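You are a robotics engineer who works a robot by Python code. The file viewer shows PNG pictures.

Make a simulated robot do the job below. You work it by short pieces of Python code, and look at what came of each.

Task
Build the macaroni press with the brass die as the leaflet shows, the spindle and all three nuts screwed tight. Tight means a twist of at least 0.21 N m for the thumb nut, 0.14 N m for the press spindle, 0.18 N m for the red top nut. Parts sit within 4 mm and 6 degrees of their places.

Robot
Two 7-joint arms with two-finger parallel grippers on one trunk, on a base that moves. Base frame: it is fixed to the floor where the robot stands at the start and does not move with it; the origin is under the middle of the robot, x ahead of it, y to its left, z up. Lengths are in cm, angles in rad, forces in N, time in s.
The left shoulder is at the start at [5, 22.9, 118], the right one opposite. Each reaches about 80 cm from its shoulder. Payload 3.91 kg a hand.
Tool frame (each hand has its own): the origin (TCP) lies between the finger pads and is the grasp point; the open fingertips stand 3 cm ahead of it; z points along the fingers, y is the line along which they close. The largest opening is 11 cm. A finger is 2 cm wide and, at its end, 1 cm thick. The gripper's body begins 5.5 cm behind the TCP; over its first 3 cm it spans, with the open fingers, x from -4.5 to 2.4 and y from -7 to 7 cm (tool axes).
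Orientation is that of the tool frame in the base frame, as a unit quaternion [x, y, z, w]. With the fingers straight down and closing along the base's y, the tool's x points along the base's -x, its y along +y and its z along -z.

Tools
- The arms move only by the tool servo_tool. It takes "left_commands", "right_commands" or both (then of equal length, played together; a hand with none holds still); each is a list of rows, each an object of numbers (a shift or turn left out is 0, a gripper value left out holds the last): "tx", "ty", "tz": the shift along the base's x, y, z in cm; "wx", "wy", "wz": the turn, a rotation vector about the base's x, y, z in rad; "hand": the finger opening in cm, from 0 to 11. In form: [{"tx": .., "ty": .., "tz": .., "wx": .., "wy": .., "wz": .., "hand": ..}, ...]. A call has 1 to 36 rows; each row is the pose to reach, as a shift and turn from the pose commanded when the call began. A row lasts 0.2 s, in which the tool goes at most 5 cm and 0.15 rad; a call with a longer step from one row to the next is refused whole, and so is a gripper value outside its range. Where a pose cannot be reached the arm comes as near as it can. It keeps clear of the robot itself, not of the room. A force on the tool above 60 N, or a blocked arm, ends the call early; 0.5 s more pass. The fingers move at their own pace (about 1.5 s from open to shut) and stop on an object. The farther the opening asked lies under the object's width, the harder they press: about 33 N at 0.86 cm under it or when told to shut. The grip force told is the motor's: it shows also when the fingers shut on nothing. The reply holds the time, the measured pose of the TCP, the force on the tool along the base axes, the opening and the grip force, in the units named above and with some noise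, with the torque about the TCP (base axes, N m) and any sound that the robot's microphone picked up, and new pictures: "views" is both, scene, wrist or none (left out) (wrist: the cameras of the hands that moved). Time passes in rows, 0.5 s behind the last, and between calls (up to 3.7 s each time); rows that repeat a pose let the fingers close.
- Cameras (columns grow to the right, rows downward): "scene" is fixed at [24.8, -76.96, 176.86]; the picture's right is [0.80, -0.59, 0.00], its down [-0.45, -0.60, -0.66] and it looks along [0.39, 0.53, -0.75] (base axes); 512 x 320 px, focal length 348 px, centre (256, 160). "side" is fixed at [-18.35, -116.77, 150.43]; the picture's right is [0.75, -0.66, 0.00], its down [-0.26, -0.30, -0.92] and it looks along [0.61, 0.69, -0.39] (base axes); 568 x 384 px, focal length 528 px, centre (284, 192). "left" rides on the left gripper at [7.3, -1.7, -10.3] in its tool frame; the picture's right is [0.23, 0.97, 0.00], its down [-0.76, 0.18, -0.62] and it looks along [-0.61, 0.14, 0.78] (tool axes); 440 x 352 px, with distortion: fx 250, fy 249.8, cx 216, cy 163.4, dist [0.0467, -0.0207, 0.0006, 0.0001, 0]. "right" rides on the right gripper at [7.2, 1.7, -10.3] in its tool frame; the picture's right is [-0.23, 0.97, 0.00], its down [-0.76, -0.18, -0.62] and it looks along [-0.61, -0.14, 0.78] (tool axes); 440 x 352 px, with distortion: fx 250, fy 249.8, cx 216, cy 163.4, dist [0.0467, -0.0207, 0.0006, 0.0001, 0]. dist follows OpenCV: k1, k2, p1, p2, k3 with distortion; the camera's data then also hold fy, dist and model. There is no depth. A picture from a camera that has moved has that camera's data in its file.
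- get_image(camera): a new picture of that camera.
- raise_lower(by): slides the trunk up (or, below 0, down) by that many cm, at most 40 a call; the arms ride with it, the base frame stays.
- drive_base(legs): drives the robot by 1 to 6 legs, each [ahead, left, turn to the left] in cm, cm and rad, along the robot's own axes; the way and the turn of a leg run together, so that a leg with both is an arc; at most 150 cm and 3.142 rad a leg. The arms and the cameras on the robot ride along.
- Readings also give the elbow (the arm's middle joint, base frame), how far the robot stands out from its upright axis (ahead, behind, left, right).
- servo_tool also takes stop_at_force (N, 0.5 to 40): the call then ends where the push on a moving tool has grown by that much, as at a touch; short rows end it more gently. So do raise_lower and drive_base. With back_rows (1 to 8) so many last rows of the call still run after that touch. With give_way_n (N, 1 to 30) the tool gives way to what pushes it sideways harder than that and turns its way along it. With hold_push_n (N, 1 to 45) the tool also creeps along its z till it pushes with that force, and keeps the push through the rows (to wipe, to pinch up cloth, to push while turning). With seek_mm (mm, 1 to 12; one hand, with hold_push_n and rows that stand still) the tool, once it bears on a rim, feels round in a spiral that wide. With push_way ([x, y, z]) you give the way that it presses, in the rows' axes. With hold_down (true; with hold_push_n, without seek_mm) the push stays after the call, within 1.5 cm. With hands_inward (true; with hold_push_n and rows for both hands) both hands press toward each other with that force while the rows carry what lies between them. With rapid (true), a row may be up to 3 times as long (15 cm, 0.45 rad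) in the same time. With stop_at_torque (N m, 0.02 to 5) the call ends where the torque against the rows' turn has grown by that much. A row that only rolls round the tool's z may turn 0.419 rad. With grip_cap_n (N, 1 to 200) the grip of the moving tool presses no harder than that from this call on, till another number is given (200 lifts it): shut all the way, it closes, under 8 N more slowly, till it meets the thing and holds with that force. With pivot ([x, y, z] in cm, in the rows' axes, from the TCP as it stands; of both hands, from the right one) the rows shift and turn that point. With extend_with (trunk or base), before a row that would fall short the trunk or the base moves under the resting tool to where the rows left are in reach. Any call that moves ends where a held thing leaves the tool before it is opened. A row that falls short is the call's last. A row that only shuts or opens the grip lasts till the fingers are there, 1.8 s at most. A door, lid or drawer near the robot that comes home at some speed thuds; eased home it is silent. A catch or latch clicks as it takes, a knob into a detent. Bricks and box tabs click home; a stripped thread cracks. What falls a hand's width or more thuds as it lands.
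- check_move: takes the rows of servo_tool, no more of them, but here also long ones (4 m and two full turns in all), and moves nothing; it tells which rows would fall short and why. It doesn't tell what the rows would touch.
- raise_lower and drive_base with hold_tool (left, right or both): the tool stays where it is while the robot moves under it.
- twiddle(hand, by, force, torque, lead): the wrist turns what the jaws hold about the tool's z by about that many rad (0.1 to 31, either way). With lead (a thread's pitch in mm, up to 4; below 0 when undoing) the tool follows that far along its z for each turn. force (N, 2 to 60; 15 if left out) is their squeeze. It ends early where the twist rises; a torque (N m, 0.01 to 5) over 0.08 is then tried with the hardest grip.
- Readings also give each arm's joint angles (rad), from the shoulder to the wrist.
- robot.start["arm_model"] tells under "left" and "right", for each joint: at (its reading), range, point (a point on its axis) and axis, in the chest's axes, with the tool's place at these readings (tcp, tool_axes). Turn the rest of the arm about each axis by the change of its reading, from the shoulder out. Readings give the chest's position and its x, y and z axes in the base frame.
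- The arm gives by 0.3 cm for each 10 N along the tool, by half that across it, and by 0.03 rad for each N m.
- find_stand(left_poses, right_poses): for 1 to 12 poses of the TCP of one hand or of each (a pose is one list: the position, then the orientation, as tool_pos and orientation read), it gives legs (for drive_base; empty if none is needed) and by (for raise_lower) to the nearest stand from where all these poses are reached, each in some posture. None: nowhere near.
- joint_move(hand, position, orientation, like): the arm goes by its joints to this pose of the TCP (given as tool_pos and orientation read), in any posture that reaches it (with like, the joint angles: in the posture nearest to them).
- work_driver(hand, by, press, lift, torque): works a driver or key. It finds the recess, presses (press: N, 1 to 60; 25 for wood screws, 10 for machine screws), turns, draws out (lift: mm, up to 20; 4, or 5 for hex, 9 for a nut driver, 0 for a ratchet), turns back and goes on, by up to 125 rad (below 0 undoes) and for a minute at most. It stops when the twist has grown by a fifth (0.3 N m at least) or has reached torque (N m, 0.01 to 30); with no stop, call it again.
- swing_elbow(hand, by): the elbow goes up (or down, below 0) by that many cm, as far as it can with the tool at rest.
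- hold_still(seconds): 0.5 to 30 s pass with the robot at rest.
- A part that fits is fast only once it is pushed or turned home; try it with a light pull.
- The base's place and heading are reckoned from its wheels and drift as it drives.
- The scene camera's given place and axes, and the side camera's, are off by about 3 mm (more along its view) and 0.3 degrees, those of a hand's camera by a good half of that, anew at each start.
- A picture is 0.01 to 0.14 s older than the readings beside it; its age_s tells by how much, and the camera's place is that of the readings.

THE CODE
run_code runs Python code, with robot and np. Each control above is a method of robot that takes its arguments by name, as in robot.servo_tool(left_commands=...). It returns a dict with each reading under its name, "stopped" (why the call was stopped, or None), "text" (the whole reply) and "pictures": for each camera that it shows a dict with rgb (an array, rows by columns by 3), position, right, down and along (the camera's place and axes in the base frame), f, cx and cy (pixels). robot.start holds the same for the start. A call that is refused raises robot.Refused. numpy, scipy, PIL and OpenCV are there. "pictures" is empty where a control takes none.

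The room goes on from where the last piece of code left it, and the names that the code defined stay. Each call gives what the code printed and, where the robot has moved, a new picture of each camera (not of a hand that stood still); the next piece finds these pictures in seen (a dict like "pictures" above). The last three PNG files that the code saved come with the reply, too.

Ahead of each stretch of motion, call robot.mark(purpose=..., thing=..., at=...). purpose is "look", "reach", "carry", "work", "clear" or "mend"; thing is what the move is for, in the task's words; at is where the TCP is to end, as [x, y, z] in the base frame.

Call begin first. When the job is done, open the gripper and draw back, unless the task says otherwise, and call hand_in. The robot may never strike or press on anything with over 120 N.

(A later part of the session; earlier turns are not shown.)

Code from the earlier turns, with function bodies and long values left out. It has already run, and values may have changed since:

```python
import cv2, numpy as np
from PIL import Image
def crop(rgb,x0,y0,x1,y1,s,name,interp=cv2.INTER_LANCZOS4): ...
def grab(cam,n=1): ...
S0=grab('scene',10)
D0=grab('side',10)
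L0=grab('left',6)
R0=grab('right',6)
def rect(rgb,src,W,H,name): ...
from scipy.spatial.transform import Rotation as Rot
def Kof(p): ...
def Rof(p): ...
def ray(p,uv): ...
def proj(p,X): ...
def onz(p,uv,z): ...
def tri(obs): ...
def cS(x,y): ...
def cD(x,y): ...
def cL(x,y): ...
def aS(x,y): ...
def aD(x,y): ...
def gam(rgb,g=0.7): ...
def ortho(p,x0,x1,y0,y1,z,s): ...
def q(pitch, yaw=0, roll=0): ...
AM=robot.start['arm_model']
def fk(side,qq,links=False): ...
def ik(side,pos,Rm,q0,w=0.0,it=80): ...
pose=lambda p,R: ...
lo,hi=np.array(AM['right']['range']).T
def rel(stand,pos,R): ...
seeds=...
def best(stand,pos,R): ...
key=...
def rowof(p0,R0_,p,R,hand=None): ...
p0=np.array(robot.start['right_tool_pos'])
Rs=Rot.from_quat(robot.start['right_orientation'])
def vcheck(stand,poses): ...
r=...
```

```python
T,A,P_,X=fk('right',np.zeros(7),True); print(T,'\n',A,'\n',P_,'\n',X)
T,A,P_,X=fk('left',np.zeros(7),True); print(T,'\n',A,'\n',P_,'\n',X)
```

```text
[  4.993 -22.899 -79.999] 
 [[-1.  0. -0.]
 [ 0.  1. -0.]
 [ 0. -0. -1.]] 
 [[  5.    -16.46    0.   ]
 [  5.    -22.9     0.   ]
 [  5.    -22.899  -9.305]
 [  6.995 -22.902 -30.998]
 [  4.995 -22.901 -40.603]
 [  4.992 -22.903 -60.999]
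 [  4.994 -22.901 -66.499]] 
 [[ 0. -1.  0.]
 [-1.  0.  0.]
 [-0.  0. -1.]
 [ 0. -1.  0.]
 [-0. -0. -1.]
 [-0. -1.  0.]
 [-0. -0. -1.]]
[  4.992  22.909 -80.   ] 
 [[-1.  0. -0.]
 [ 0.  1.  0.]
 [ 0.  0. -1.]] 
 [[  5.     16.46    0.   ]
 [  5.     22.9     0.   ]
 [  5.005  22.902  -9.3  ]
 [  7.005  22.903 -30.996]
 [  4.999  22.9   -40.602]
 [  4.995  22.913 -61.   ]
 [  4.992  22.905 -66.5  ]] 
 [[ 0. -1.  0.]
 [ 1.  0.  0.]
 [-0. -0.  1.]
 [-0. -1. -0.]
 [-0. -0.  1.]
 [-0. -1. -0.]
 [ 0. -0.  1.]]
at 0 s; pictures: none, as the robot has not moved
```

```python
from scipy.optimize import brentq
A0=np.diag([-1.,1,-1]); SH=np.array([5,-22.9,0]); EL=np.array([2.,0,-31]); FW=np.array([-2.,0,-30])
def Ry(a): c,s=np.cos(a),np.sin(a); return np.array([[c,0,s],[0,1,0],[-s,0,c]])
def Rz(a): c,s=np.cos(a),np.sin(a); return np.array([[c,-s,0],[s,c,0],[0,0,1]])
def Rx(a): c,s=np.cos(a),np.sin(a); return np.array([[1,0,0],[0,c,-s],[0,s,c]])
wrap=lambda a:(a+np.pi)%(2*np.pi)-np.pi
def aik(p,M,psi):
    # psi: 0 elbow down, 90 out to the right, 180 up. returns list of (q, elbow)
    W=p-19*M[:,2]-SH; d=np.linalg.norm(W)
    f=lambda a:np.linalg.norm(EL+Ry(-a)@FW)-d
    if f(0.135)<0 or f(2.9)>0: return []
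    q4=brentq(f,0.135,2.9); w0=EL+Ry(-q4)@FW; u0=w0/d
    e0=EL-u0*(EL@u0); e0/=np.linalg.norm(e0)
    u=W/d; dn=np.array([0,0,-1.])+u*u[2]; dn/=np.linalg.norm(dn); rt=np.cross(dn,u)
    e=np.cos(np.radians(psi))*dn+np.sin(np.radians(psi))*rt
    R3=np.c_[u,e,np.cross(u,e)]@np.c_[u0,e0,np.cross(u0,e0)].T
    a,b,c=Rot.from_matrix(R3).as_euler('YXZ')
    Rw=(R3@Ry(-q4)).T@M@A0.T
    a5,a6,a7=Rot.from_matrix(Rw).as_euler('ZYZ')
    out=[]
    for si,s in enumerate(((-a,-b,-c),(wrap(-a+np.pi),wrap(np.pi+b),wrap(-c+np.pi)))):
        for wi,w in enumerate(((wrap(-a5+np.pi),a6,wrap(-a7+np.pi)),(-a5,-a6,-a7))):
            out.append((si,wi,np.array([*s,q4,*w]),SH+R3@EL))
    return out
def table(stand,key,psis=range(-20,181,20)):
    print(stand,'   psi:',list(psis))
    for k,(p,R) in key.items():
        pr,M=rel(stand,p,R); lines={}
        for psi in psis:
            for si,wi,qq,el in aik(pr,M,psi):
                mg=np.minimum(qq-lo,hi-qq); 
                lines.setdefault((si,wi),[]).append(f'{mg.min():.1f}' if mg.min()>0.05 else f'j{mg.argmin()+1} ')
        print(f'{k:7s}',' | '.join(f"s{a}{'+-'[b]} "+' '.join(v) for (a,b),v in lines.items() if any(x[0]!='j' for x in v)))
import warnings; warnings.filterwarnings('ignore')
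qq=np.array(robot.start['right_joint angles']); T,A=fk('right',qq)
for psi in (140,160,170,180): print(psi,[o[2].round(2) for o in aik(T,A,psi) if o[1]==0])
key['bowl']=([69.5,-5.5,91],q(25,0,90)); key['bowl2']=([58.5,-56.9,92],q(25,0,90))
key['seal']=([54,6,89.5],q(45,50,180))
table((18,-3,0,118),key); table((18,-3,0,126),key)
```

```text
140 [array([-3.04,  0.57, -2.93,  2.09, -0.54,  1.34, -2.69]), array([ 0.1 ,  2.57,  0.22,  2.09, -0.54,  1.34, -2.69])]
160 [array([-3.  ,  0.28, -3.13,  2.09, -0.29,  1.22, -2.98]), array([ 0.14,  2.87,  0.02,  2.09, -0.29,  1.22, -2.98])]
170 [array([-3.01,  0.13,  3.07,  2.09, -0.15,  1.18,  3.14]), array([ 0.13,  3.01, -0.08,  2.09, -0.15,  1.18,  3.14])]
180 [array([-3.03, -0.02,  2.98,  2.09,  0.  ,  1.17,  2.97]), array([ 0.12, -3.12, -0.17,  2.09,  0.  ,  1.17,  2.97])]
(18, -3, 0, 118)    psi: [-20, 0, 20, 40, 60, 80, 100, 120, 140, 160, 180]
sp      s0+ j2  0.1 j5  j5  j5  0.1 0.3 0.4 0.1 j3  j3  | s0- j2  0.2 0.3 0.4 0.5 0.5 0.5 0.4 0.1 j3  j3 
sp2     s0+ j5  j5  j5  j5  0.1 0.2 0.3 0.4 0.1 j3  j3  | s0- j7  j7  0.2 0.4 0.7 0.9 0.8 0.4 0.1 j3  j3 
spA     s0+ j5  j6  0.1 0.4 0.4 j1  j1  j1  j1  j1  j1  | s0- j6  j7  0.1 0.3 0.4 j1  j1  j1  j1  j1  j1  | s1+ j1  j1  j1  j1  j1  0.4 0.4 0.4 0.1 j2  j2  | s1- j1  j1  j1  j1  j1  0.4 0.4 0.4 0.1 j2  j2 
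spB     s0+ j5  0.2 0.4 0.6 0.7 j1  j1  j1  j1  j1  0.1 | s0- 0.1 0.1 j7  j7  0.1 j1  j1  j1  j1  j1  0.1 | s1+ j1  j1  j1  j1  0.3 0.8 0.6 0.4 0.2 j2  j2  | s1- j1  j1  j1  j1  0.1 0.1 0.2 0.1 j5  j2  j2 
spB2    s0+ 0.1 0.3 0.4 0.6 0.6 0.6 0.2 j1  j3  j3  j3  | s0- 0.6 0.5 0.3 j7  j7  0.2 0.2 j1  j3  j3  j3  | s1+ j1  j1  j1  j1  j3  j3  j3  j5  0.2 j7  0.2 | s1- j1  j1  j1  j1  j7  j3  j3  0.9 0.7 0.5 0.2
plate   s0+ 0.2 0.2 0.2 0.1 j5  j5  j5  j5  j3  j3  j3  | s0- j7  0.3 0.3 0.3 0.3 0.3 0.3 0.1 j3  j3  j3 
plate2  s0+ 0.3 0.1 j6  j6  j6  j6  j6  j3  j3  j3  j3  | s0- 0.3 0.1 j6  j6  j6  j6  j6  j3  j3  j3  j3  | s1+ j2  j1  j1  j1  j1  j1  j6  0.2 0.1 j2  j2  | s1- j2  j1  j1  j1  j1  j1  j6  0.2 0.1 j2  j2 
plate3  s0+ 0.3 0.3 0.1 j6  j5  j6  0.1 0.2 j3  j3  j3  | s0- 0.3 0.3 0.1 j6  j6  j6  0.1 0.2 j3  j3  j3 
die     s0+ 0.1 j5  j5  j5  j5  0.2 0.3 0.3 j3  j3  j3  | s0- j7  0.1 0.4 0.6 0.8 0.9 0.7 0.3 j3  j3  j3 
die2    s0+ j5  0.2 0.4 0.5 0.6 0.5 j1  j1  j5  j7  j3  | s0- 0.3 0.3 0.1 j7  j7  0.2 j1  j1  j3  j3  j3  | s1+ j1  j1  j1  j1  j3  j3  0.6 0.6 j5  j7  j2  | s1- j1  j1  j1  j7  j3  j3  0.4 0.6 0.5 0.3 j2 
seal    s0+ j5  j5  j5  j5  0.1 0.1 0.1 0.1 j5  j5  j2  | s0- 0.1 j7  0.1 0.4 0.4 0.4 0.4 0.3 0.1 j3  j2 
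barrel  
piston  
lid     
bar     s0+ j6  j5  j6  j6  0.2 0.4 0.7 0.4 0.2 j3  j3  | s0- j6  j6  j6  j6  0.2 0.4 0.7 0.4 0.2 j3  j5 
w2      
nut1    s0+ j6  j6  j6  j6  0.1 0.2 0.2 0.2 j3  j3  j3  | s0- j6  j6  j6  j6  0.1 0.2 0.2 0.2 j3  j3  j3 
rodB    s0+ j6  j5  j6  j6  j6  0.2 0.3 j3  j3  j3  j3  | s0- j6  j6  j6  j6  j6  0.2 0.3 j3  j3  j3  j5  | s1+ j1  j1  j1  j1  j1  j1  0.3 0.4 0.3 0.1 j2  | s1- j1  j1  j1  j1  j1  j1  0.3 0.4 0.3 0.1 j5 
spin    
wheel   
nut2?   
bowl    s0+ j2  j5  j5  0.1 0.4 0.6 0.7 0.4 0.2 j3  j3  | s0- j2  0.2 0.2 0.3 0.3 0.1 j7  j7  j7  j3  j3 
bowl2   s0+ j5  0.1 0.2 0.4 0.6 0.6 j1  j1  j3  j3  j3  | s0- j6  0.1 0.2 0.4 0.6 0.6 j1  j1  j3  j5  j3  | s1+ j1  j1  j1  j1  j3  j3  0.6 0.8 0.5 0.3 0.1 | s1- j1  j1  j1  j1  j3  j3  0.6 0.8 0.5 j5  0.1
(18, -3, 0, 126)    psi: [-20, 0, 20, 40, 60, 80, 100, 120, 140, 160, 180]
sp      s0+ 0.1 0.2 j5  j5  j5  j5  0.2 0.3 j3  j3  j3  | s0- 0.1 0.2 0.2 0.3 0.4 0.4 0.4 0.3 j3  j3  j3 
sp2     s0+ j5  j5  j5  j5  j5  0.1 0.2 0.2 0.1 j3  j3  | s0- j7  j7  0.3 0.5 0.7 0.8 0.8 0.4 0.1 j3  j3 
spA     s0+ j5  0.1 0.3 0.3 0.3 0.2 j1  j1  j1  j3  0.1 | s0- 0.1 j7  j7  0.2 0.3 0.2 j1  j1  j1  j3  0.1 | s1+ j1  j1  j1  j1  j3  0.3 0.3 0.3 0.1 j2  j2  | s1- j1  j1  j1  j1  j3  0.3 0.3 0.3 0.2 j2  j2 
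spB     s0+ j5  0.3 0.5 0.7 0.7 j1  j1  j1  j1  j1  0.2 | s0- 0.2 0.2 j7  j7  j7  j1  j1  j1  j1  j1  0.2 | s1+ j1  j1  j1  j1  0.2 0.7 0.7 0.5 0.3 0.1 j2  | s1- j1  j1  j1  j1  j7  0.2 0.3 0.4 0.3 0.1 j2 
spB2    s0+ 0.2 0.4 0.5 0.6 0.6 0.6 0.2 0.2 j3  j3  j3  | s0- 0.5 0.6 0.4 0.2 j7  0.1 0.7 1.0 j3  j3  j3 
plate   s0+ 0.2 0.3 0.3 0.2 0.1 j5  j5  j5  j3  j3  j3  | s0- 0.1 0.5 0.5 0.5 0.5 0.5 0.4 0.1 j3  j3  j3 
plate2  s0+ 0.3 0.2 j6  j6  j5  j6  j6  0.1 j3  j3  j3  | s0- 0.3 0.2 j6  j6  j6  j6  j6  0.1 j3  j3  j3  | s1+ j2  j1  j1  j1  j1  j1  j1  0.1 0.1 j2  j2  | s1- j2  j1  j1  j1  j1  j1  j1  0.1 0.1 j2  j2 
plate3  s0+ 0.3 0.5 0.3 0.1 j5  j5  0.2 0.3 j3  j3  j3  | s0- 0.3 0.5 0.3 0.2 0.1 0.1 0.2 0.3 j3  j3  j3 
die     s0+ j5  j5  j5  j5  j5  j5  0.1 0.2 j3  j3  j3  | s0- j7  0.1 0.4 0.7 0.8 0.9 0.7 0.3 j3  j3  j3 
die2    s0+ j5  0.2 0.3 0.5 0.6 0.6 0.4 j1  j3  j3  j3  | s0- 0.5 0.4 0.2 j7  j7  0.2 0.4 j1  j3  j3  j3  | s1+ j1  j1  j1  j3  j3  j3  j3  0.3 j5  j7  0.2 | s1- j1  j1  j1  j3  j3  j3  j3  0.7 0.6 0.4 0.2
seal    s0- 0.2 j7  0.1 0.4 0.6 0.6 0.4 0.2 j3  j3  j2 
barrel  
piston  
lid     
bar     s0+ j2  j5  0.1 0.2 0.4 0.6 0.6 0.3 0.1 j3  j3  | s0- j7  j6  0.1 0.2 0.4 0.6 0.6 0.3 0.1 j3  j3 
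w2      
nut1    s0+ j6  j5  j6  0.1 0.3 0.4 0.4 0.2 j3  j3  j3  | s0- j6  j6  j6  0.1 0.3 0.4 0.4 0.2 j3  j3  j3 
rodB    s0+ j6  j5  j6  j6  0.1 0.3 0.4 j3  j3  j3  j3  | s0- j6  j6  j6  j6  0.1 0.3 0.4 j3  j3  j3  j5  | s1+ j1  j1  j1  j1  j1  j1  0.1 0.3 0.4 0.2 j2  | s1- j1  j1  j1  j1  j1  j1  0.1 0.3 0.4 0.1 j5 
spin    
wheel   
nut2?   
bowl    s0+ j2  j5  j5  j5  0.3 0.5 0.6 0.4 0.1 j3  j3  | s0- j2  0.2 0.4 0.5 0.3 0.1 j7  j7  0.1 j3  j3 
bowl2   s0+ j5  j5  0.3 0.5 0.7 0.8 0.7 j3  j3  j3  j3  | s0- 0.2 0.3 0.4 0.6 0.8 0.8 0.7 j3  j3  j3  j3  | s1+ j1  j1  j1  j3  j3  j3  j3  0.5 0.4 j7  0.2 | s1- j1  j1  j1  j3  j3  j3  j3  0.5 0.4 0.2 0.2
at 0 s; pictures: none, as the robot has not moved
```

```python
def over(p,lines,box,s,name,g=0.6,labels=None):
    x0,y0,x1,y1=box
    im=cv2.resize(gam(p['rgb'],g)[y0:y1,x0:x1],None,fx=s,fy=s,interpolation=cv2.INTER_CUBIC)
    for L,col in lines:
        u=(proj(p,np.array(L,float).reshape(-1,3)).reshape(-1,2)-[x0,y0]+.5)*s-.5
        if len(u)==1: cv2.drawMarker(im,tuple(int(round(a)) for a in u[0]),col,cv2.MARKER_CROSS,12,1)
        else: cv2.polylines(im,[np.round(u*8).astype(np.int32)],False,col,1,cv2.LINE_AA,3)
    if name: Image.fromarray(im).save(name)
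    return im
def circ(c,r,n=48): 
    a=np.linspace(0,2*np.pi,n+1); return np.array(c)+r*np.c_[np.cos(a),np.sin(a),0*a]
L=[]
for z,col in((85,(255,255,0)),(105,(255,0,0)),(45,(0,255,0)),(5,(0,255,255))):
    L+=[(circ([0,0,z],r),col) for r in(10,15,20)]
over(S0,L,(0,100,220,320),5,'a.png'); over(D0,L,(0,0,220,384),3,'b.png')
for z in (50,55,60): print(z,onz(S0,[[1100/5,140+600/5],[1030/5,140+520/5]],z),onz(D0,[[110+600/5,225+690/5],[110+150/5,225+260/5],[110+400/5,225+650/5]],z))
```

```text
50 [[ 49.199 -20.528  50.   ]
 [ 48.369 -11.435  50.   ]] [[ 46.681 -21.149  50.   ]
 [ 48.922  35.103  50.   ]
 [ 40.212 -11.073  50.   ]]
55 [[ 48.237 -22.752  55.   ]
 [ 47.44  -14.018  55.   ]] [[ 43.443 -25.909  55.   ]
 [ 45.573  27.542  55.   ]
 [ 37.296 -16.335  55.   ]]
60 [[ 47.275 -24.976  60.   ]
 [ 46.511 -16.6    60.   ]] [[ 40.205 -30.67   60.   ]
 [ 42.224  19.981  60.   ]
 [ 34.38  -21.598  60.   ]]
at 0 s; pictures: a.png, b.png
```

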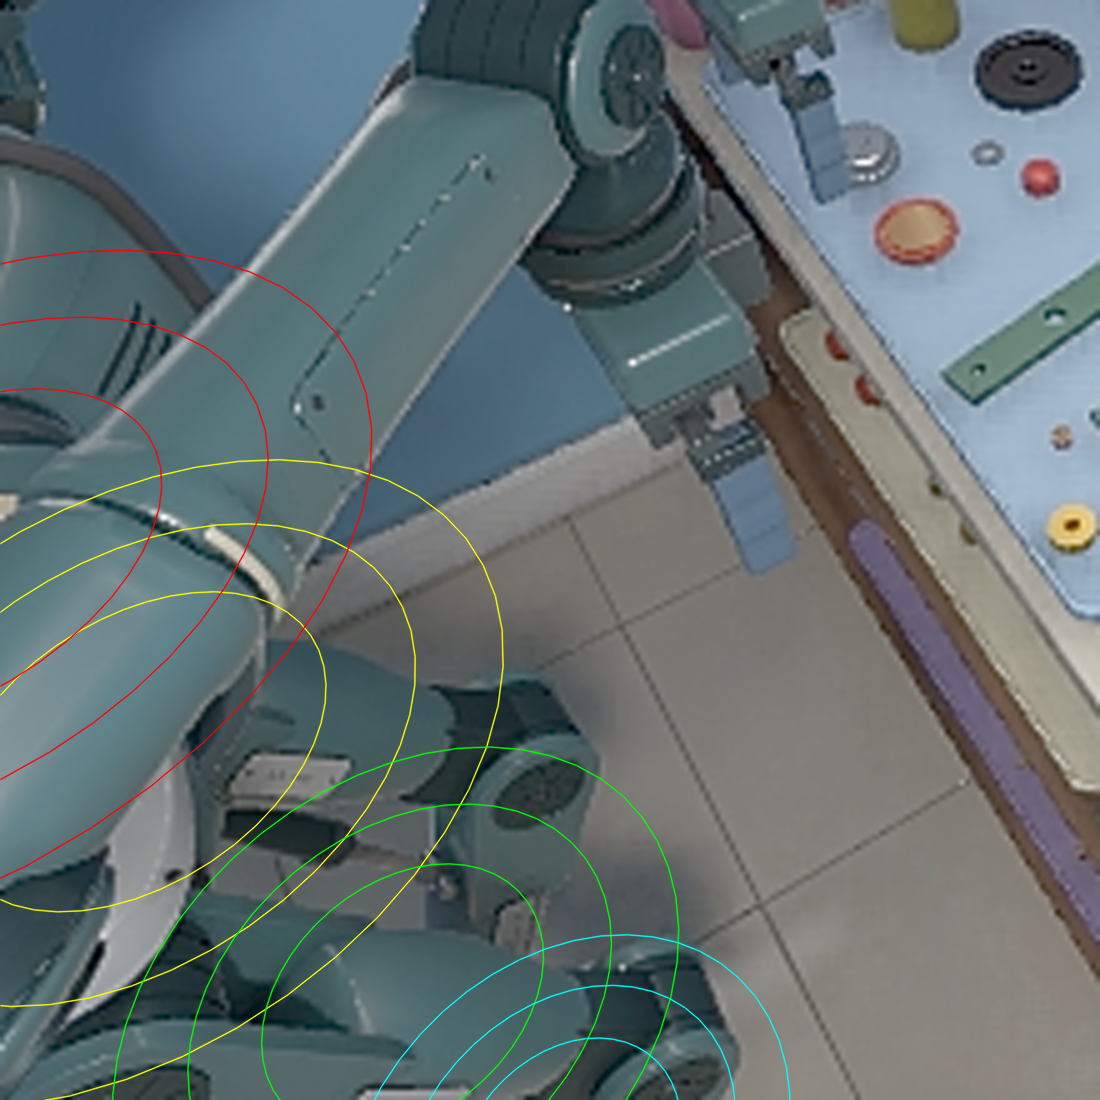

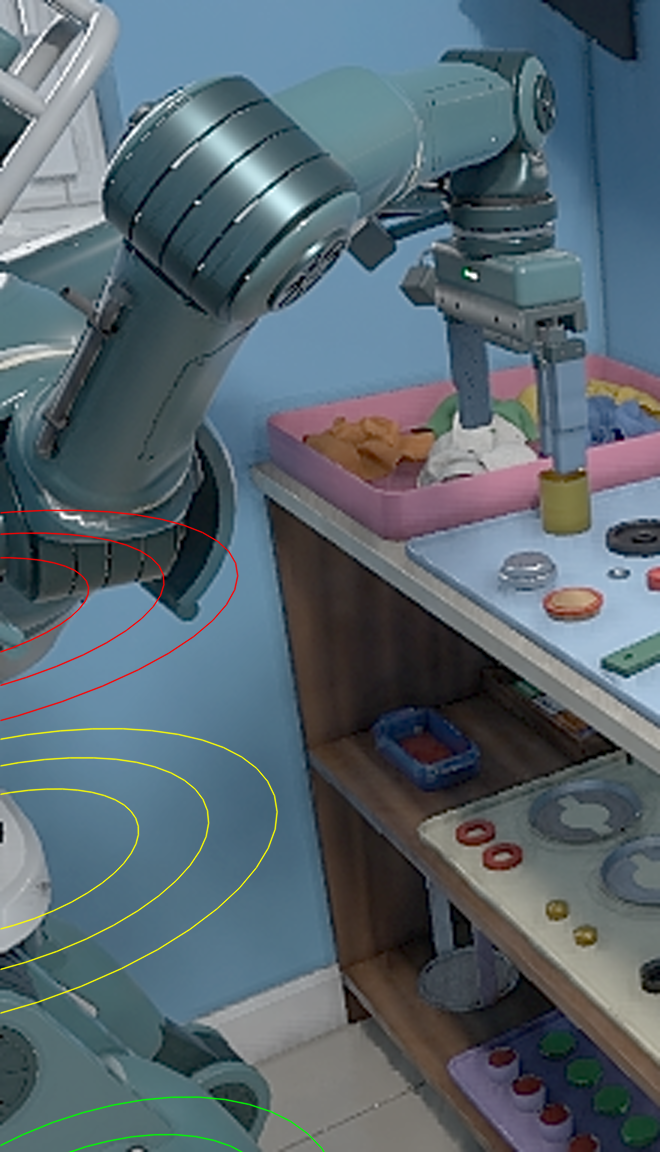

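```python
key['sp']=([90.4,-2.6,90.5],q(55,18,180)); key['sp2']=([90,-21,94],q(55,10,180))
table((25,-6,0,123),key,range(0,141,20)); table((26,10,8,122),key,range(0,141,20))
pl0=np.array(robot.start['left_tool_pos']);Rl0=Rot.from_quat(robot.start['left_orientation'])
def vcheck(stand,poses):
    x,y,h,zc=stand; Rb=Rot.from_euler('z',h,degrees=True)
    rows=[rowof(p0,Rs,Rb.inv().apply(np.array(p,float)-[x,y,zc])+[0,0,118],Rb.inv()*R) for p,R in poses]
    lr=[dict(tx=-15,ty=35,tz=0)]*len(rows)
    r=robot.check_move(right_commands=rows,left_commands=lr); return r['text']
for st in [(25,-6,0,123),(26,10,8,122)]:
  for th,yw in ((55,18),(55,0),(50,18)):
    seq=[([62,-22,122],q(10,0,60)),([72,-14,112],q(30,8,120)),([85,-4,100],q(th,yw,180)),([90,-2.6,90.5],q(th,yw,180)),([86,-4,104],q(th,yw,180)),([68,-30,115],q(th,-5,180)),([62.1,-63.4,115],q(th,-20,180)),([62.1,-63.4,91.5],q(th,-20,180)),([54,-60,100],q(th,-20,180))]
    print(st,th,yw,vcheck(st,seq))
```

```text
(25, -6, 0, 123)    psi: [0, 20, 40, 60, 80, 100, 120, 140]
sp      s0+ j5  j5  j5  j5  j5  0.1 0.2 0.1 | s0- j7  0.3 0.4 0.5 0.5 0.5 0.4 0.1
sp2     s0+ j5  j5  j5  j5  0.1 0.1 j5  j5  | s0- j7  0.1 0.4 0.7 1.0 0.7 0.3 j3 
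spA     s0+ j6  0.1 0.1 0.1 j1  j1  j1  j1  | s0- j7  0.1 0.1 0.1 j1  j1  j1  j1  | s1+ j1  j1  j1  0.1 0.1 0.1 0.1 0.1 | s1- j1  j1  j1  0.1 0.1 0.1 0.1 0.1
spB     s0+ 0.1 0.3 0.5 0.4 j1  j1  j1  j1  | s0- 0.1 j7  j7  0.1 j1  j1  j1  j1  | s1+ j1  j1  0.1 0.5 0.5 0.5 0.3 0.1 | s1- j1  j1  j7  0.1 0.2 0.3 0.3 0.1
spB2    s0+ 0.4 0.5 0.6 0.6 0.4 0.1 j1  j1  | s0- 0.5 0.4 0.2 j7  0.2 0.1 j1  j1  | s1+ j1  j2  j2  0.1 j3  j3  0.1 0.4 | s1- j1  j2  j2  j7  j3  j3  0.3 0.7
plate   s0+ 0.3 0.3 0.3 0.2 j5  j5  j5  j3  | s0- 0.3 0.3 0.3 0.3 0.3 0.2 j3  j3 
plate2  s0+ 0.1 j6  j6  j6  j6  j6  j3  j3  | s0- 0.1 j6  j6  j6  j6  j6  j3  j3  | s1+ j1  j1  j1  j1  j1  j6  0.1 0.1 | s1- j1  j1  j1  j1  j1  j6  0.1 0.1
plate3  s0+ 0.3 0.1 j6  j5  j6  j6  0.2 j3  | s0- 0.3 0.1 j6  j6  j6  j6  0.2 j3 
die     s0+ j5  j5  j5  j5  j5  0.1 0.2 j3  | s0- 0.2 0.5 0.7 0.7 0.7 0.6 0.3 j3 
die2    s0+ 0.2 0.4 0.4 0.4 0.3 j1  j1  j1  | s0- 0.4 0.2 j7  j7  0.3 j1  j1  j1  | s1+ j1  j2  j2  0.1 0.1 0.4 0.1 j5  | s1- j1  j2  j2  j7  0.1 0.4 0.4 0.4
seal    s0- j7  0.3 0.5 0.5 0.5 0.4 0.2 j2 
barrel  
piston  
lid     
bar     s0+ j5  j6  0.1 0.3 0.5 0.6 0.4 0.1 | s0- j6  j6  0.1 0.3 0.5 0.6 0.4 0.1
w2      s0+ j5  0.1 0.4 0.5 0.6 0.7 0.4 0.1 | s0- j7  0.1 0.2 0.3 0.4 0.4 0.4 0.1
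nut1    s0+ j5  j6  j6  0.1 0.1 0.1 0.1 j3  | s0- j6  j6  j6  0.1 0.1 0.1 0.1 j3 
rodB    s0+ j6  j6  j6  j6  0.2 j3  j3  j3  | s0- j6  j6  j6  j6  0.2 j3  j3  j3  | s1+ j1  j1  j1  j1  j1  0.4 0.5 0.3 | s1- j1  j1  j1  j1  j1  0.4 0.5 0.3
spin    
wheel   
nut2?   
bowl    s0+ j5  j5  j5  0.3 0.5 0.6 0.4 0.1 | s0- 0.2 0.2 0.3 0.1 j7  j7  0.2 0.1
bowl2   s0+ 0.1 0.2 0.4 0.6 0.3 j1  j1  j1  | s0- 0.1 0.2 0.4 0.6 0.3 j1  j1  j1  | s1+ j1  j2  j2  0.1 0.1 0.3 0.6 0.6 | s1- j1  j2  j2  0.1 0.1 0.3 0.6 0.6
(26, 10, 8, 122)    psi: [0, 20, 40, 60, 80, 100, 120, 140]
sp      s0+ j5  j5  j5  0.1 j5  j5  j5  j5  | s0- 0.1 j7  0.2 0.6 0.9 0.8 0.3 j3 
sp2     s0+ 0.1 0.2 0.3 0.4 0.3 0.2 j5  j3  | s0- 0.3 0.1 j7  0.2 0.5 0.9 0.2 j3 
spA     s0+ 0.1 0.3 0.5 0.1 j1  j1  j1  j1  | s0- 0.1 j7  j7  j7  j1  j1  j1  j1  | s1+ j1  j1  0.3 0.3 0.3 0.2 0.1 j2  | s1- j1  j1  j7  j7  j7  j7  0.1 j2 
spB     s0+ 0.3 0.5 0.5 j1  j1  j1  j1  j1  | s0- 0.3 0.4 0.3 j1  j1  j1  j1  j1  | s1+ j1  j1  0.5 0.5 0.5 0.4 0.3 0.3 | s1- j1  j1  0.3 0.2 0.3 0.4 0.1 j5 
spB2    s0+ 0.5 0.8 0.8 0.6 0.3 0.1 j1  j1  | s0- 0.7 0.8 0.7 0.6 0.3 0.1 j1  j1  | s1+ j1  j1  0.1 0.2 0.3 0.2 0.2 0.4 | s1- j1  j1  0.1 0.2 0.3 0.2 j5  0.4
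plate   s0+ 0.1 j5  j5  0.1 0.1 0.1 0.1 j3  | s0- 0.1 j7  0.1 0.1 0.1 0.1 0.1 j3 
plate2  s0+ 0.3 0.1 j5  j5  0.1 j1  j1  j1  | s0- 0.3 0.1 j6  j6  0.1 j1  j1  j1  | s1+ j1  j1  j1  j5  0.1 0.3 0.5 0.3 | s1- j1  j1  j1  j6  0.1 0.3 0.5 0.3
plate3  s0+ 0.5 0.3 0.1 j5  j5  0.1 j3  j3  | s0- 0.6 0.5 0.4 0.3 0.3 0.4 j3  j3  | s1+ j1  j1  j3  j3  j3  j3  0.3 0.5 | s1- j1  j1  j3  j3  j3  j3  0.5 0.5
die     s0- j7  0.1 0.4 0.5 0.5 0.5 0.1 j3 
die2    s0+ 0.4 0.6 0.7 0.4 0.1 j1  j1  j1  | s0- 0.4 0.6 0.4 0.3 0.1 j1  j1  j1  | s1+ j1  j1  0.1 0.2 0.3 0.4 0.5 0.6 | s1- j1  j1  0.1 0.2 0.3 0.4 0.4 0.1
seal    
barrel  s0+ j5  j5  j5  0.1 0.2 0.2 0.1 j5  | s0- j7  j7  0.3 0.6 0.6 0.6 0.3 0.1
piston  s0+ j5  j5  0.1 0.3 0.4 0.4 0.3 0.1 | s0- j7  0.1 0.3 0.4 0.4 0.4 0.3 0.1
lid     s0+ 0.1 j5  j5  j5  0.2 0.4 0.3 0.1 | s0- 0.1 0.2 0.3 0.4 0.4 0.4 0.3 0.1
bar     s0+ j5  j6  j6  0.2 0.2 0.2 0.1 j3  | s0- j6  j6  j6  0.2 0.2 0.2 0.1 j3 
w2      s0+ j5  0.1 0.3 0.4 0.6 0.7 0.4 j3  | s0- 0.1 j7  j7  0.1 0.2 0.2 0.2 j3 
nut1    
rodB    s0+ j5  j6  0.1 0.1 0.2 j3  j3  j3  | s0- j7  j7  j7  0.1 0.1 j3  j3  j3  | s1+ j1  j1  j1  j1  0.2 0.3 0.4 0.5 | s1- j1  j1  j1  j1  0.1 0.1 0.1 j7 
spin    s0+ j5  0.1 0.4 0.4 0.4 0.4 0.4 0.1 | s0- j7  j7  j7  j7  j7  0.1 j7  j7 
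wheel   s0+ j5  j6  0.2 0.3 0.5 0.5 0.4 0.1 | s0- j7  j6  0.2 0.3 0.5 0.5 0.4 0.1
nut2?   s0+ j5  j2  j2  0.1 0.1 j2  j2  j2  | s0- j2  j2  j2  0.1 0.1 j2  j2  j2 
bowl    s0+ j5  j5  0.1 0.2 0.3 0.3 0.2 j3  | s0- 0.2 0.2 0.3 0.3 0.1 j7  0.2 j3 
bowl2   s0+ 0.1 0.3 0.5 0.5 0.2 j1  j1  j1  | s0- 0.2 0.3 0.5 0.5 0.2 j1  j1  j1  | s1+ j1  j1  0.2 0.3 0.4 0.5 0.6 0.4 | s1- j1  j1  0.2 0.3 0.4 0.5 0.6 0.2
(25, -6, 0, 123) 55 18 right hand would fall short: row 3, 4, 5, 6, 7 (row 3: joint 1, 2 at its end (1 is at the shoulder); short by 20.4 cm and 1.082 rad; another posture of the arm reaches the last pose; with extend_with the robot looks for a place from which the rows are in reach)
(25, -6, 0, 123) 55 0 right hand would fall short: row 3, 4, 5, 6, 7, 8, 9 (row 3: joint 1, 2 at its end (1 is at the shoulder); short by 20.4 cm and 1.292 rad; another posture of the arm reaches the last pose; with extend_with the robot looks for a place from which the rows are in reach)
(25, -6, 0, 123) 50 18 right hand would fall short: row 3, 4, 5, 6 (row 3: joint 1, 2 at its end (1 is at the shoulder); short by 20.4 cm and 1.03 rad; another posture of the arm reaches the last pose; with extend_with the robot looks for a place from which the rows are in reach)
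(26, 10, 8, 122) 55 18 right hand would fall short: row 4, 5, 6 (row 4: joint 1, 5 at its end (1 is at the shoulder); short by 11.0 cm and 0.017 rad; another posture of the arm reaches the last pose; with extend_with the robot looks for a place from which the rows are in reach)
(26, 10, 8, 122) 55 0 right hand would fall short: row 3, 4, 5, 6, 7, 8, 9 (row 3: joint 1, 2 at its end (1 is at the shoulder); short by 7.4 cm and 1.798 rad; another posture of the arm reaches the last pose; with extend_with the robot looks for a place from which the rows are in reach)
(26, 10, 8, 122) 50 18 right hand would fall short: row 4, 5, 6 (row 4: joint 1, 2, 5 at its end (1 is at the shoulder); short by 6.8 cm and 0.0 rad; another posture of the arm reaches the last pose; with extend_with the robot looks for a place from which the rows are in reach)
at 0 s; pictures: scene, side
```

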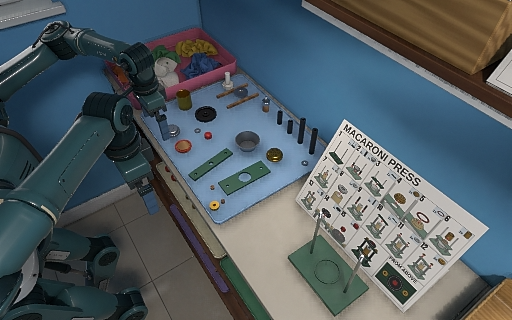

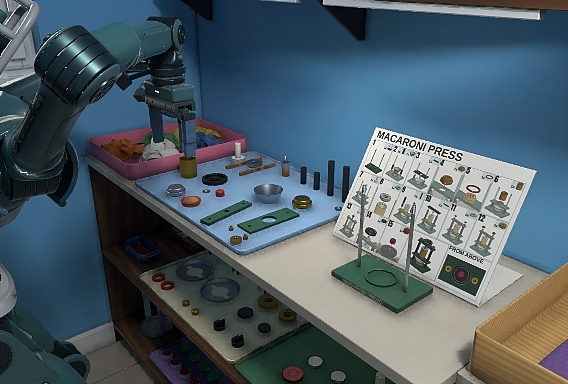

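```python
def gp(c,th,yaw,ahead=1.5):
    R=q(th,yaw,180); return (np.array(c,float)-ahead*R.as_matrix()[:,2],R)
keyP={'s1':gp([91.4,-2.2,89.5],45,20),'s2':gp([91.3,-8.3,89.5],45,20),'l2':gp([90.8,-20.9,93],45,18),
'A_hi':gp([63.4,-50.3,115],45,-20),'A_lo':gp([63.4,-50.3,90.5],45,-20),'B_hi':gp([63.1,-63.4,115],45,-25),'B_lo':gp([63.1,-63.4,90.5],45,-25),
'bowl':([69.5,-5.5,91],q(25,0,90)),'bowl2':([58.5,-56.9,92],q(25,0,90)),
'plate':key['plate'],'plate2':key['plate2'],'plate3':key['plate3'],
'die':gp([78.4,-15.3,87.5],40,30,2.5),'ctr':gp([63.2,-56.9,94],40,-10,2.5),'seal':gp([54.9,7.2,87.3],40,80,2.5),
'bar':key['bar'],'bar2':([63.2,-56.9,111],q(0,-90,180)),'w1':([63.3,11.8,89],q(0,40,180)),'w2':key['w2'],'nut1':([50.3,-21,89.2],q(0,20,180)),'rodA':([63.4,-50.3,112],q(0,-20,180)),'rodB':([63.1,-63.4,112],q(0,-20,180))}
def table(stand,key,psis=range(0,121,15),br=((0,0),)):
    print(stand,'sh',(Rot.from_euler('z',stand[2],degrees=True).apply(SH)+[stand[0],stand[1],stand[3]]).round(0),'psi:',list(psis))
    for k,(p,R) in key.items():
        pr,M=rel(stand,p,R); lines={}
        for psi in psis:
            for si,wi,qq,el in aik(pr,M,psi):
                mg=np.minimum(qq-lo,hi-qq); 
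                lines.setdefault((si,wi),[]).append(f'{mg.min():.1f}' if mg.min()>0.05 else f'j{mg.argmin()+1} ')
        print(f'{k:7s}',' | '.join(f"s{a}{'+-'[b]} "+' '.join(v) for (a,b),v in lines.items() if (a,b) in br))
for st in [(24,2,0,122),(22,2,0,116),(26,4,-12,122)]: table(st,keyP,br=((0,0),(0,1)))
```

```text
(24, 2, 0, 122) sh [ 29. -21. 122.] psi: [0, 15, 30, 45, 60, 75, 90, 105, 120]
s1      s0+ j5  j5  j5  0.2 0.3 0.4 0.5 0.6 0.4 | s0- j7  j7  0.1 0.3 0.4 0.6 0.7 0.6 0.4
s2      s0+ j5  j5  0.1 0.2 0.4 0.5 0.5 0.6 0.4 | s0- 0.1 j7  j7  0.2 0.3 0.5 0.7 0.7 0.4
l2      s0+ j5  0.2 0.3 0.4 0.5 0.6 0.7 0.7 0.4 | s0- 0.3 0.1 j7  j7  0.1 0.2 0.4 0.5 0.4
A_hi    s0+ j6  j6  0.2 0.3 0.4 j1  j1  j1  j1  | s0- j6  j7  0.1 0.3 0.4 j1  j1  j1  j1 
A_lo    s0+ 0.1 0.2 0.2 0.3 0.3 0.3 0.3 j1  j1  | s0- 0.3 0.1 j7  j7  0.3 0.5 0.3 j1  j1 
B_hi    s0+ 0.1 0.2 0.3 0.5 0.5 j1  j1  j1  j1  | s0- 0.1 j7  j7  j7  0.1 j1  j1  j1  j1 
B_lo    s0+ 0.2 0.3 0.4 0.5 0.6 0.5 0.3 j1  j1  | s0- 0.4 0.3 0.1 j7  j7  0.1 0.3 j1  j1 
bowl    s0+ j5  j5  j5  0.1 0.3 0.4 0.5 0.6 0.3 | s0- 0.2 0.2 0.2 0.3 0.2 j7  j7  j7  0.1
bowl2   s0+ 0.1 0.2 0.4 0.5 0.7 0.5 0.2 j1  j1  | s0- 0.1 0.2 0.4 0.5 0.7 0.5 0.2 j1  j1 
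plate   s0+ 0.1 0.2 0.2 0.2 0.2 0.2 0.1 j5  j5  | s0- 0.2 0.2 0.2 0.2 0.2 0.2 0.2 0.2 j3 
plate2  s0+ 0.2 j6  j6  j6  j5  j6  j6  0.1 j3  | s0- 0.2 j6  j6  j6  j6  j6  j6  0.1 j3 
plate3  s0+ 0.5 0.3 0.2 0.1 j5  j5  0.1 0.2 0.2 | s0- 0.5 0.3 0.2 0.1 0.1 0.1 0.1 0.2 0.2
die     s0+ 0.1 0.2 0.3 0.4 0.5 0.5 0.5 0.5 0.3 | s0- 0.4 0.2 j7  j7  0.1 0.3 0.5 0.6 0.3
ctr     s0+ 0.2 0.4 0.5 0.7 0.6 0.4 0.1 j1  j1  | s0- 0.3 0.3 0.2 0.1 j7  j7  j7  j1  j1 
seal    s0+ 0.2 0.3 0.4 0.4 0.4 0.4 0.4 0.3 j5  | s0- 0.4 0.4 0.2 j7  j7  0.1 0.4 0.4 0.2
bar     s0+ j5  j6  j6  0.1 0.2 0.4 0.5 0.5 0.3 | s0- j6  j6  j6  0.1 0.2 0.4 0.5 0.5 0.3
bar2    s0+ j6  j6  j6  j6  j6  0.1 0.2 j3  j3  | s0- j6  j6  j6  j6  j6  0.1 0.2 j3  j3 
w1      s0+ j5  j5  0.1 0.2 0.3 0.4 0.3 0.3 0.2 | s0- j7  j6  0.1 0.2 0.3 0.4 0.3 0.3 0.2
w2      s0+ j5  j5  0.2 0.4 0.5 0.6 0.7 0.7 0.4 | s0- j7  j7  j7  0.1 0.2 0.2 0.2 0.2 0.2
nut1    s0+ j5  j6  j6  j6  0.1 0.1 0.1 0.1 j3  | s0- j6  j6  j6  j6  0.1 0.1 0.1 0.1 j3 
rodA    s0+ j6  j6  j6  j6  j6  0.1 0.1 j3  j3  | s0- j6  j6  j6  j6  j6  0.1 0.1 j3  j3 
rodB    s0+ j5  j6  j6  j6  j6  0.2 0.3 j3  j3  | s0- j6  j6  j6  j6  j7  j7  j7  j3  j3 
(22, 2, 0, 116) sh [ 27. -21. 116.] psi: [0, 15, 30, 45, 60, 75, 90, 105, 120]
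s1      s0+ j5  j5  0.1 0.2 0.4 0.5 0.6 0.7 0.4 | s0- j7  j7  0.1 0.2 0.4 0.5 0.6 0.7 0.4
s2      s0+ j5  j5  0.2 0.3 0.4 0.6 0.7 0.7 0.4 | s0- 0.1 j7  j7  0.1 0.3 0.4 0.5 0.7 0.4
l2      s0+ j5  0.2 0.3 0.5 0.6 0.8 0.9 0.7 0.4 | s0- 0.2 0.1 j7  j7  0.1 0.2 0.3 0.4 0.4
A_hi    s0+ j6  j6  0.1 0.3 0.5 j1  j1  j1  j1  | s0- j6  j6  0.1 0.3 0.4 j1  j1  j1  j1 
A_lo    s0+ j5  0.2 0.3 0.4 0.4 0.4 0.1 j1  j1  | s0- 0.2 j7  j7  0.1 0.3 0.5 0.1 j1  j1 
B_hi    s0+ j6  0.1 0.3 0.4 0.5 j1  j1  j1  j1  | s0- j6  j7  j7  j7  0.1 j1  j1  j1  j1 
B_lo    s0+ 0.1 0.3 0.4 0.5 0.6 0.5 0.2 j1  j1  | s0- 0.3 0.2 j7  j7  j7  0.2 0.2 j1  j1 
bowl    s0+ j5  j5  j5  0.2 0.3 0.4 0.6 0.6 0.4 | s0- 0.1 0.1 0.1 0.2 0.3 0.1 j7  j7  j7 
bowl2   s0+ j6  0.1 0.2 0.4 0.6 0.5 j1  j1  j1  | s0- j6  0.1 0.2 0.4 0.6 0.5 j1  j1  j1 
plate   s0+ j5  0.1 0.1 0.1 j5  j5  j5  j5  j5  | s0- 0.1 0.1 0.1 0.1 0.1 0.1 0.1 0.1 j3 
plate2  s0+ 0.1 j6  j6  j6  j6  j6  j6  0.1 j3  | s0- 0.1 j6  j6  j6  j6  j6  j6  0.1 j3 
plate3  s0+ 0.4 0.2 0.1 j5  j5  j5  0.1 0.2 j3  | s0- 0.4 0.2 0.1 j6  j6  j6  0.1 0.2 j3 
die     s0+ 0.1 0.2 0.4 0.5 0.6 0.6 0.7 0.6 0.2 | s0- 0.3 0.1 j7  j7  0.1 0.3 0.4 0.6 0.2
ctr     s0+ 0.2 0.3 0.5 0.6 0.7 0.4 j1  j1  j1  | s0- 0.2 0.2 0.1 j7  j7  j7  j1  j1  j1 
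seal    s0+ 0.2 0.3 0.3 0.3 0.3 0.3 0.3 0.3 0.3 | s0- 0.2 0.3 0.1 j7  j7  0.1 0.3 0.3 0.3
bar     s0+ j6  j6  j6  j6  0.1 0.3 0.5 0.5 0.4 | s0- j6  j6  j6  j6  0.1 0.3 0.5 0.5 0.4
bar2    s0+ j6  j6  j6  j6  j6  0.1 0.2 j3  j3  | s0- j6  j6  j6  j6  j6  0.1 0.2 j3  j3 
w1      s0+ j5  j6  j6  0.1 0.2 0.4 0.4 0.3 0.3 | s0- j6  j6  j6  0.1 0.2 0.4 0.4 0.3 0.3
w2      s0+ j5  j5  0.2 0.3 0.4 0.5 0.6 0.7 0.4 | s0- j7  j7  j7  0.1 0.1 0.2 0.2 0.2 0.1
nut1    s0+ j6  j6  j6  j6  0.1 0.1 0.1 0.1 j3  | s0- j6  j6  j6  j6  0.1 0.1 0.1 0.1 j3 
rodA    s0+ j6  j6  j6  j6  j6  j6  0.2 j3  j3  | s0- j6  j6  j6  j6  j6  j6  0.2 j3  j3 
rodB    s0+ j5  j6  j6  j6  j6  0.1 0.2 j3  j3  | s0- j6  j6  j6  j6  j7  j7  j7  j7  j3 
(26, 4, -12, 122) sh [ 26. -19. 122.] psi: [0, 15, 30, 45, 60, 75, 90, 105, 120]
s1      s0+ j5  j5  0.1 0.2 0.4 0.4 0.4 0.4 0.4 | s0- j7  j7  j7  0.2 0.3 0.4 0.4 0.4 0.4
s2      s0+ j5  0.1 0.2 0.3 0.5 0.6 0.6 0.6 0.4 | s0- 0.1 j7  j7  j7  0.2 0.3 0.5 0.6 0.4
l2      s0+ j5  0.2 0.4 0.5 0.6 0.8 0.9 0.7 0.4 | s0- 0.3 0.2 j7  j7  j7  0.1 0.2 0.3 0.3
A_hi    s0+ j6  0.1 0.2 0.4 0.5 0.5 j1  j1  j1  | s0- j6  j7  0.1 0.2 0.4 0.4 j1  j1  j1 
A_lo    s0+ 0.1 0.2 0.2 0.3 0.3 0.4 0.3 0.2 j3  | s0- 0.3 0.1 j7  j7  0.3 0.5 0.6 0.6 j3 
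B_hi    s0+ 0.1 0.3 0.4 0.5 0.7 0.9 j1  j1  j3  | s0- 0.2 j7  j7  j7  0.1 0.1 j1  j1  j3 
B_lo    s0+ 0.1 0.3 0.4 0.5 0.6 0.7 0.7 0.8 0.1 | s0- 0.4 0.2 0.1 j7  j7  0.1 0.3 0.5 0.1
bowl    s0+ j5  j5  j5  0.1 0.3 0.4 0.6 0.6 0.4 | s0- 0.2 0.2 0.3 0.3 0.3 0.1 j7  j7  j7 
bowl2   s0+ 0.1 0.3 0.4 0.5 0.7 0.9 1.0 1.0 j3  | s0- 0.2 0.3 0.4 0.5 0.7 0.9 1.0 1.0 j3 
plate   s0+ j5  0.1 0.1 0.1 0.1 0.1 j5  j5  j5  | s0- 0.2 0.3 0.3 0.3 0.3 0.3 0.3 0.3 j3 
plate2  s0+ 0.2 0.1 j6  j6  j5  j6  j6  0.2 0.1 | s0- 0.2 0.1 j6  j6  j6  j6  j6  0.2 0.1
plate3  s0+ 0.5 0.4 0.2 j5  j5  j5  0.1 0.3 0.3 | s0- 0.5 0.4 0.3 0.2 0.1 0.2 0.2 0.3 0.3
die     s0+ 0.1 0.2 0.4 0.5 0.5 0.6 0.7 0.6 0.3 | s0- 0.4 0.2 j7  j7  j7  0.2 0.3 0.6 0.3
ctr     s0+ 0.2 0.4 0.5 0.7 0.8 0.8 0.8 0.4 j3  | s0- 0.4 0.3 0.2 0.1 j7  j7  j7  j7  j3 
seal    s0+ 0.3 0.4 0.4 0.4 0.4 0.4 0.4 0.4 0.1 | s0- 0.4 0.4 0.3 0.1 j7  j7  0.2 0.4 0.2
bar     s0+ j5  j6  j6  0.1 0.2 0.4 0.6 0.5 0.4 | s0- j6  j6  j6  0.1 0.2 0.4 0.6 0.5 0.4
bar2    s0+ j6  j6  j6  j6  j6  0.2 0.3 0.3 j3  | s0- j6  j6  j6  j6  j6  0.2 0.3 0.3 j3 
w1      s0+ j5  j5  0.1 0.2 0.2 0.2 0.2 0.1 j2  | s0- j7  j2  0.1 0.2 0.2 0.2 0.2 0.1 j2 
w2      s0+ j5  j5  0.2 0.3 0.3 0.3 0.3 0.3 0.3 | s0- j7  j7  j7  j7  j7  j7  j7  j7  j7 
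nut1    s0+ j5  j6  j6  j6  0.2 0.2 0.2 0.2 0.1 | s0- j6  j6  j6  j6  0.2 0.2 0.2 0.2 0.1
rodA    s0+ j6  j6  j6  j6  j6  0.1 0.3 0.3 j3  | s0- j6  j6  j6  j6  j6  0.1 0.2 0.2 j3 
rodB    s0+ j5  j6  j6  j6  0.1 0.2 0.3 0.4 0.1 | s0- j6  j6  j6  j6  j7  j7  j7  j7  0.1
at 0 s; pictures: none, as the robot has not moved
```

```python
keyQ={k:keyP[k] for k in ['s1','s2','l2','A_hi','A_lo','B_hi','B_lo','bowl','bowl2','plate','plate2','plate3','die','ctr']}
keyQ.update({'seal':gp([54.9,7.2,87.3],35,80,2.5),'barrel':gp([67,27.8,91],40,65),'piston':gp([88,28.4,91],40,45),'lid':gp([89.5,21,86.8],40,30,2.5),'lid0':gp([89.5,21,86.8],45,0,2.5),'ctr_hi':gp([63.2,-56.9,108],40,-10)})
table((26,11,2,123),keyQ,br=((0,0),(0,1)))
for i in range(3):
    p=robot.get_image(camera='right')['pictures']['right']; print(p['position'],p['along'])
```

```text
(26, 11, 2, 123) sh [ 32. -12. 123.] psi: [0, 15, 30, 45, 60, 75, 90, 105, 120]
s1      s0+ j5  j5  0.1 0.2 0.3 0.4 0.4 0.5 0.4 | s0- 0.1 j7  j7  0.1 0.3 0.5 0.7 0.7 0.4
s2      s0+ j5  0.1 0.3 0.4 0.4 0.5 0.6 0.6 0.4 | s0- 0.3 0.1 j7  j7  0.2 0.3 0.5 0.7 0.4
l2      s0+ 0.2 0.3 0.4 0.6 0.7 0.8 0.9 0.7 0.3 | s0- 0.4 0.3 0.1 j7  j7  j7  0.1 0.2 0.3
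A_hi    s0+ j6  0.1 0.3 0.5 0.3 j1  j1  j1  j1  | s0- j6  j7  j7  j7  0.1 j1  j1  j1  j1 
A_lo    s0+ 0.2 0.3 0.5 0.5 0.6 0.4 0.2 j1  j1  | s0- 0.5 0.3 0.2 j7  j7  0.1 0.2 j1  j1 
B_hi    s0+ 0.2 0.4 0.5 0.6 0.3 j1  j1  j1  j1  | s0- 0.3 0.2 0.1 j7  j7  j1  j1  j1  j1 
B_lo    s0+ 0.3 0.4 0.6 0.7 0.8 0.6 0.4 0.1 j1  | s0- 0.6 0.5 0.4 0.3 0.2 0.1 0.1 0.1 j1 
bowl    s0+ j5  j5  j5  0.1 0.3 0.4 0.4 0.4 0.2 | s0- 0.2 0.2 0.3 0.4 0.4 0.2 j7  j7  0.1
bowl2   s0+ 0.1 0.3 0.4 0.6 0.7 0.5 0.2 j1  j1  | s0- 0.2 0.3 0.4 0.6 0.7 0.5 0.2 j1  j1 
plate   s0+ 0.1 j5  j5  j5  0.1 0.2 0.2 0.2 0.2 | s0- 0.2 j7  0.2 0.2 0.2 0.2 0.2 0.2 0.2
plate2  s0+ 0.3 0.2 0.1 j5  j5  0.1 0.2 j3  j3  | s0- 0.3 0.2 0.1 0.1 0.1 0.1 0.2 j3  j3 
plate3  s0+ 0.5 0.4 0.2 j5  j5  j5  j5  0.2 0.1 | s0- 0.6 0.6 0.5 0.4 0.4 0.3 0.4 0.5 0.1
die     s0+ 0.2 0.3 0.5 0.6 0.6 0.7 0.7 0.7 0.2 | s0- 0.5 0.4 0.2 0.1 j7  j7  0.1 0.4 0.2
ctr     s0+ 0.3 0.5 0.6 0.8 0.6 0.4 0.1 j1  j1  | s0- 0.4 0.5 0.4 0.4 0.3 0.2 0.1 j1  j1 
seal    s0+ 0.2 0.2 0.2 0.2 0.2 0.2 0.2 0.2 0.1 | s0- 0.2 0.2 0.2 0.2 j7  j7  0.1 0.2 0.1
barrel  s0+ j5  0.1 0.2 0.3 0.4 0.5 0.5 0.5 0.4 | s0- 0.2 j7  j7  0.1 0.3 0.4 0.5 0.5 0.4
piston  s0+ j5  0.1 0.1 0.2 0.2 0.2 0.2 0.2 0.2 | s0- j2  j7  j7  j7  j7  0.1 0.2 0.2 0.2
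lid     s0+ j5  j5  j5  0.2 0.3 0.4 0.4 0.4 0.3 | s0- j7  j7  0.1 0.3 0.4 0.4 0.4 0.4 0.3
lid0    s0+ j2  0.1 j5  j5  j5  0.1 0.2 0.2 0.1 | s0- j2  0.1 0.1 0.2 0.2 0.2 0.2 0.2 0.1
ctr_hi  s0+ 0.1 0.3 0.4 0.6 0.4 j1  j1  j1  j1  | s0- 0.1 0.3 0.3 0.2 0.1 j1  j1  j1  j1 
[ 24.17 -25.78 130.6 ] [ 0.607 -0.142 -0.782]
[ 24.17 -25.78 130.6 ] [ 0.607 -0.142 -0.782]
[ 24.17 -25.78 130.6 ] [ 0.607 -0.142 -0.782]
at 0 s; pictures: none, as the robot has not moved
```

```python
LOG=[]
ST={'right':[np.array([31.41,-27.33,120.22]),Rot.from_quat([0,1,0,0])],'left':[np.array([45.42,-1.40,111.74]),Rot.from_quat([0,1,0,0])]}
HAND={'right':11.,'left':11.}
last=robot.start
def meas(r,side='right'): return np.array(r[side+'_tool_pos'],float),Rot.from_quat(r[side+'_orientation'])
def sync(r,sides=('right','left')):
    global last; last=r; LOG.append({k:v for k,v in r.items() if k!='pictures'})
    for s in sides: ST[s]=list(meas(r,s))
def show(r,side='right'):
    p,R=meas(r,side); z=R.as_matrix()[:,2]
    print(f"t={r['time_s']} stop={r['stopped']} pos={p} z={z} F={r[side+'_wrist_force']} T={r[side+'_ft_torque']} gap={r[side+'_finger_gap']} grip={r[side+'_finger_force']}\n   q={r[side+'_joint angles']} elbow={r[side+'_elbow']}")
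    known=('stopped','text','time_s','pictures','trunk travel left (down, up)','robot x, y, heading','stands out','chest position','chest axes')
    ex={k:v for k,v in r.items() if k not in known and not k.startswith('left_') and not k.startswith('right_')}
    if ex: print('   ',ex)
def path(side,wps,v=4.2,w=0.125,blend=5.,ramp=2.5,hand=None,hand_span=(0,1),start=None):
    """wps: list of (pos,Rot or None). Rounded polyline with eased speed; gives poses, one a row."""
    p0,R0_=start or ST[side]; K=[np.r_[p0,0,0,0]]; Rl=R0_
    for p,R in wps:
        R=R if R is not None else Rl; Rl=R; K.append(np.r_[np.array(p,float),(R*R0_.inv()).as_rotvec()])
    K=np.array(K); D=[K[0]]
    L=lambda d:max(np.linalg.norm(d[:3]),np.linalg.norm(d[3:])*v/w,1e-9)
    bl=blend if hasattr(blend,'__len__') else [blend]*len(K)
    for i in range(1,len(K)-1):
        a,b=K[i-1]-K[i],K[i+1]-K[i]
        A_=K[i]+a*min(.5,bl[i-1]/L(a));B_=K[i]+b*min(.5,bl[i-1]/L(b))
        D+=list(np.linspace(D[-1],A_,20)[1:])
        D+=[(1-t)**2*A_+2*t*(1-t)*K[i]+t*t*B_ for t in np.linspace(0,1,20)[1:]]
    D+=list(np.linspace(D[-1],K[-1],20)[1:]); D=np.array(D)
    s=np.r_[0,np.cumsum([L(d) for d in np.diff(D,axis=0)])]/v; S=s[-1]
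    n=max(1,int(np.ceil(S+ramp if S>ramp else 2*np.sqrt(S*ramp))))
    t=np.linspace(0,n,n*20+1); sp=np.minimum(1,np.minimum(t,n-t)/min(ramp,n/2)); c=np.r_[0,np.cumsum((sp[1:]+sp[:-1])/2)]; c=c/c[-1]*S
    out=[]
    for k in range(1,n+1):
        x=np.array([np.interp(c[k*20],s,D[:,j]) for j in range(6)]); h=None
        if hand is not None:
            f=np.clip((k/n-hand_span[0])/max(1e-6,hand_span[1]-hand_span[0]),0,1); h=hand if f>0 else HAND[side]
        out.append((x[:3],Rot.from_rotvec(x[3:])*R0_,h))
    return out
def rows_of(side,ps): return [rowof(ST[side][0],ST[side][1],p,R,h) for p,R,h in ps]
def chk(ps,side='right'):
    st=max(1,int(np.ceil(len(ps)/35))); sel=ps[::-1][::st][::-1]
    return robot.check_move(**{side+'_commands':rows_of(side,sel)})['text']
def play(ps,side='right',quiet=False,**kw):
    global last
    while ps:
        part,ps=ps[:36],ps[36:]
        r=robot.servo_tool(**{side+'_commands':rows_of(side,part)},**kw); sync(r,())
        for _,_,h in part:
            if h is not None: HAND[side]=h
        free=r['stopped'] is None and not any(k in kw for k in('give_way_n','hold_push_n','extend_with'))
        pm,Rm=meas(r,side)
        ST[side]=[np.array(part[-1][0]),part[-1][1]] if free else [pm,Rm]
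        if free and not quiet: print('   err',pm-part[-1][0],(Rm*part[-1][1].inv()).as_rotvec())
        if r['stopped'] is not None: break
    if not quiet: show(r,side)
    return r
ps=path('left',[([29,27,109],None)]); print(len(ps),chk(ps,'left'))
robot.mark(purpose='clear',thing='room over the tray for the press parts',at=[29,27,109])
r=play(ps,'left')
robot.mark(purpose='reach',thing='short spacer',at=[58,-15,125])
r=robot.raise_lower(by=5); sync(r); print(r['text'])
```

```text
11 every row is in reach
   err [-0.16 -0.02  0.05] [-0.004  0.     0.002]
t=2.7 stop=None pos=[ 28.84  26.98 109.05] z=[ 0.    -0.004 -1.   ] F=[-0.2, 0.1, 0.8] T=[-0.04, 0.01, 0.01] gap=11.01 grip=0.1
   q=[1.829, 1.311, -1.421, 2.389, -1.227, 1.789, -2.021] elbow=[14.53, 52.65, 120.87]
    {"left joints allow a turn about the tool's z of": [0.873, -5.061]}
time_s: 3.9
left_tool_pos: [28.91, 26.79, 113.9]
left_orientation: [-0.001, 1.0, -0.001, 0.0]
left_wrist_force: [-0.6, -0.3, 0.3]
left_ft_torque: [0.0, -0.01, -0.03]
left_finger_gap: 11.01
left_finger_force: 0.0
left_joint angles: [1.857, 1.309, -1.45, 2.388, -1.225, 1.784, -2.021]
left_elbow: [14.46, 52.31, 126.12]
right_tool_pos: [31.45, -27.3, 125.18]
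right_orientation: [0.0, 1.0, 0.0, 0.0]
right_wrist_force: [-0.1, -0.2, -0.2]
right_ft_torque: [0.04, 0.04, 0.02]
right_finger_gap: 11.01
right_finger_force: 0.1
right_joint angles: [-0.061, 2.26, 0.532, 2.087, -0.768, 1.552, -2.419]
right_elbow: [8.13, -46.19, 143.27]
trunk travel left (down, up): [-45.0, 5.3]
robot x, y, heading: [0.15, -0.3, -0.003]
stands out: [36.2, 29.5, 58.4, 53.6]
chest position: [0.05, -0.03, 123.13]
chest axes: [[1.0, 0.0, -0.0001], [0.0, 1.0, 0.0], [0.0001, 0.0, 1.0]]
at 4 s; pictures: scene, right, left, side
```

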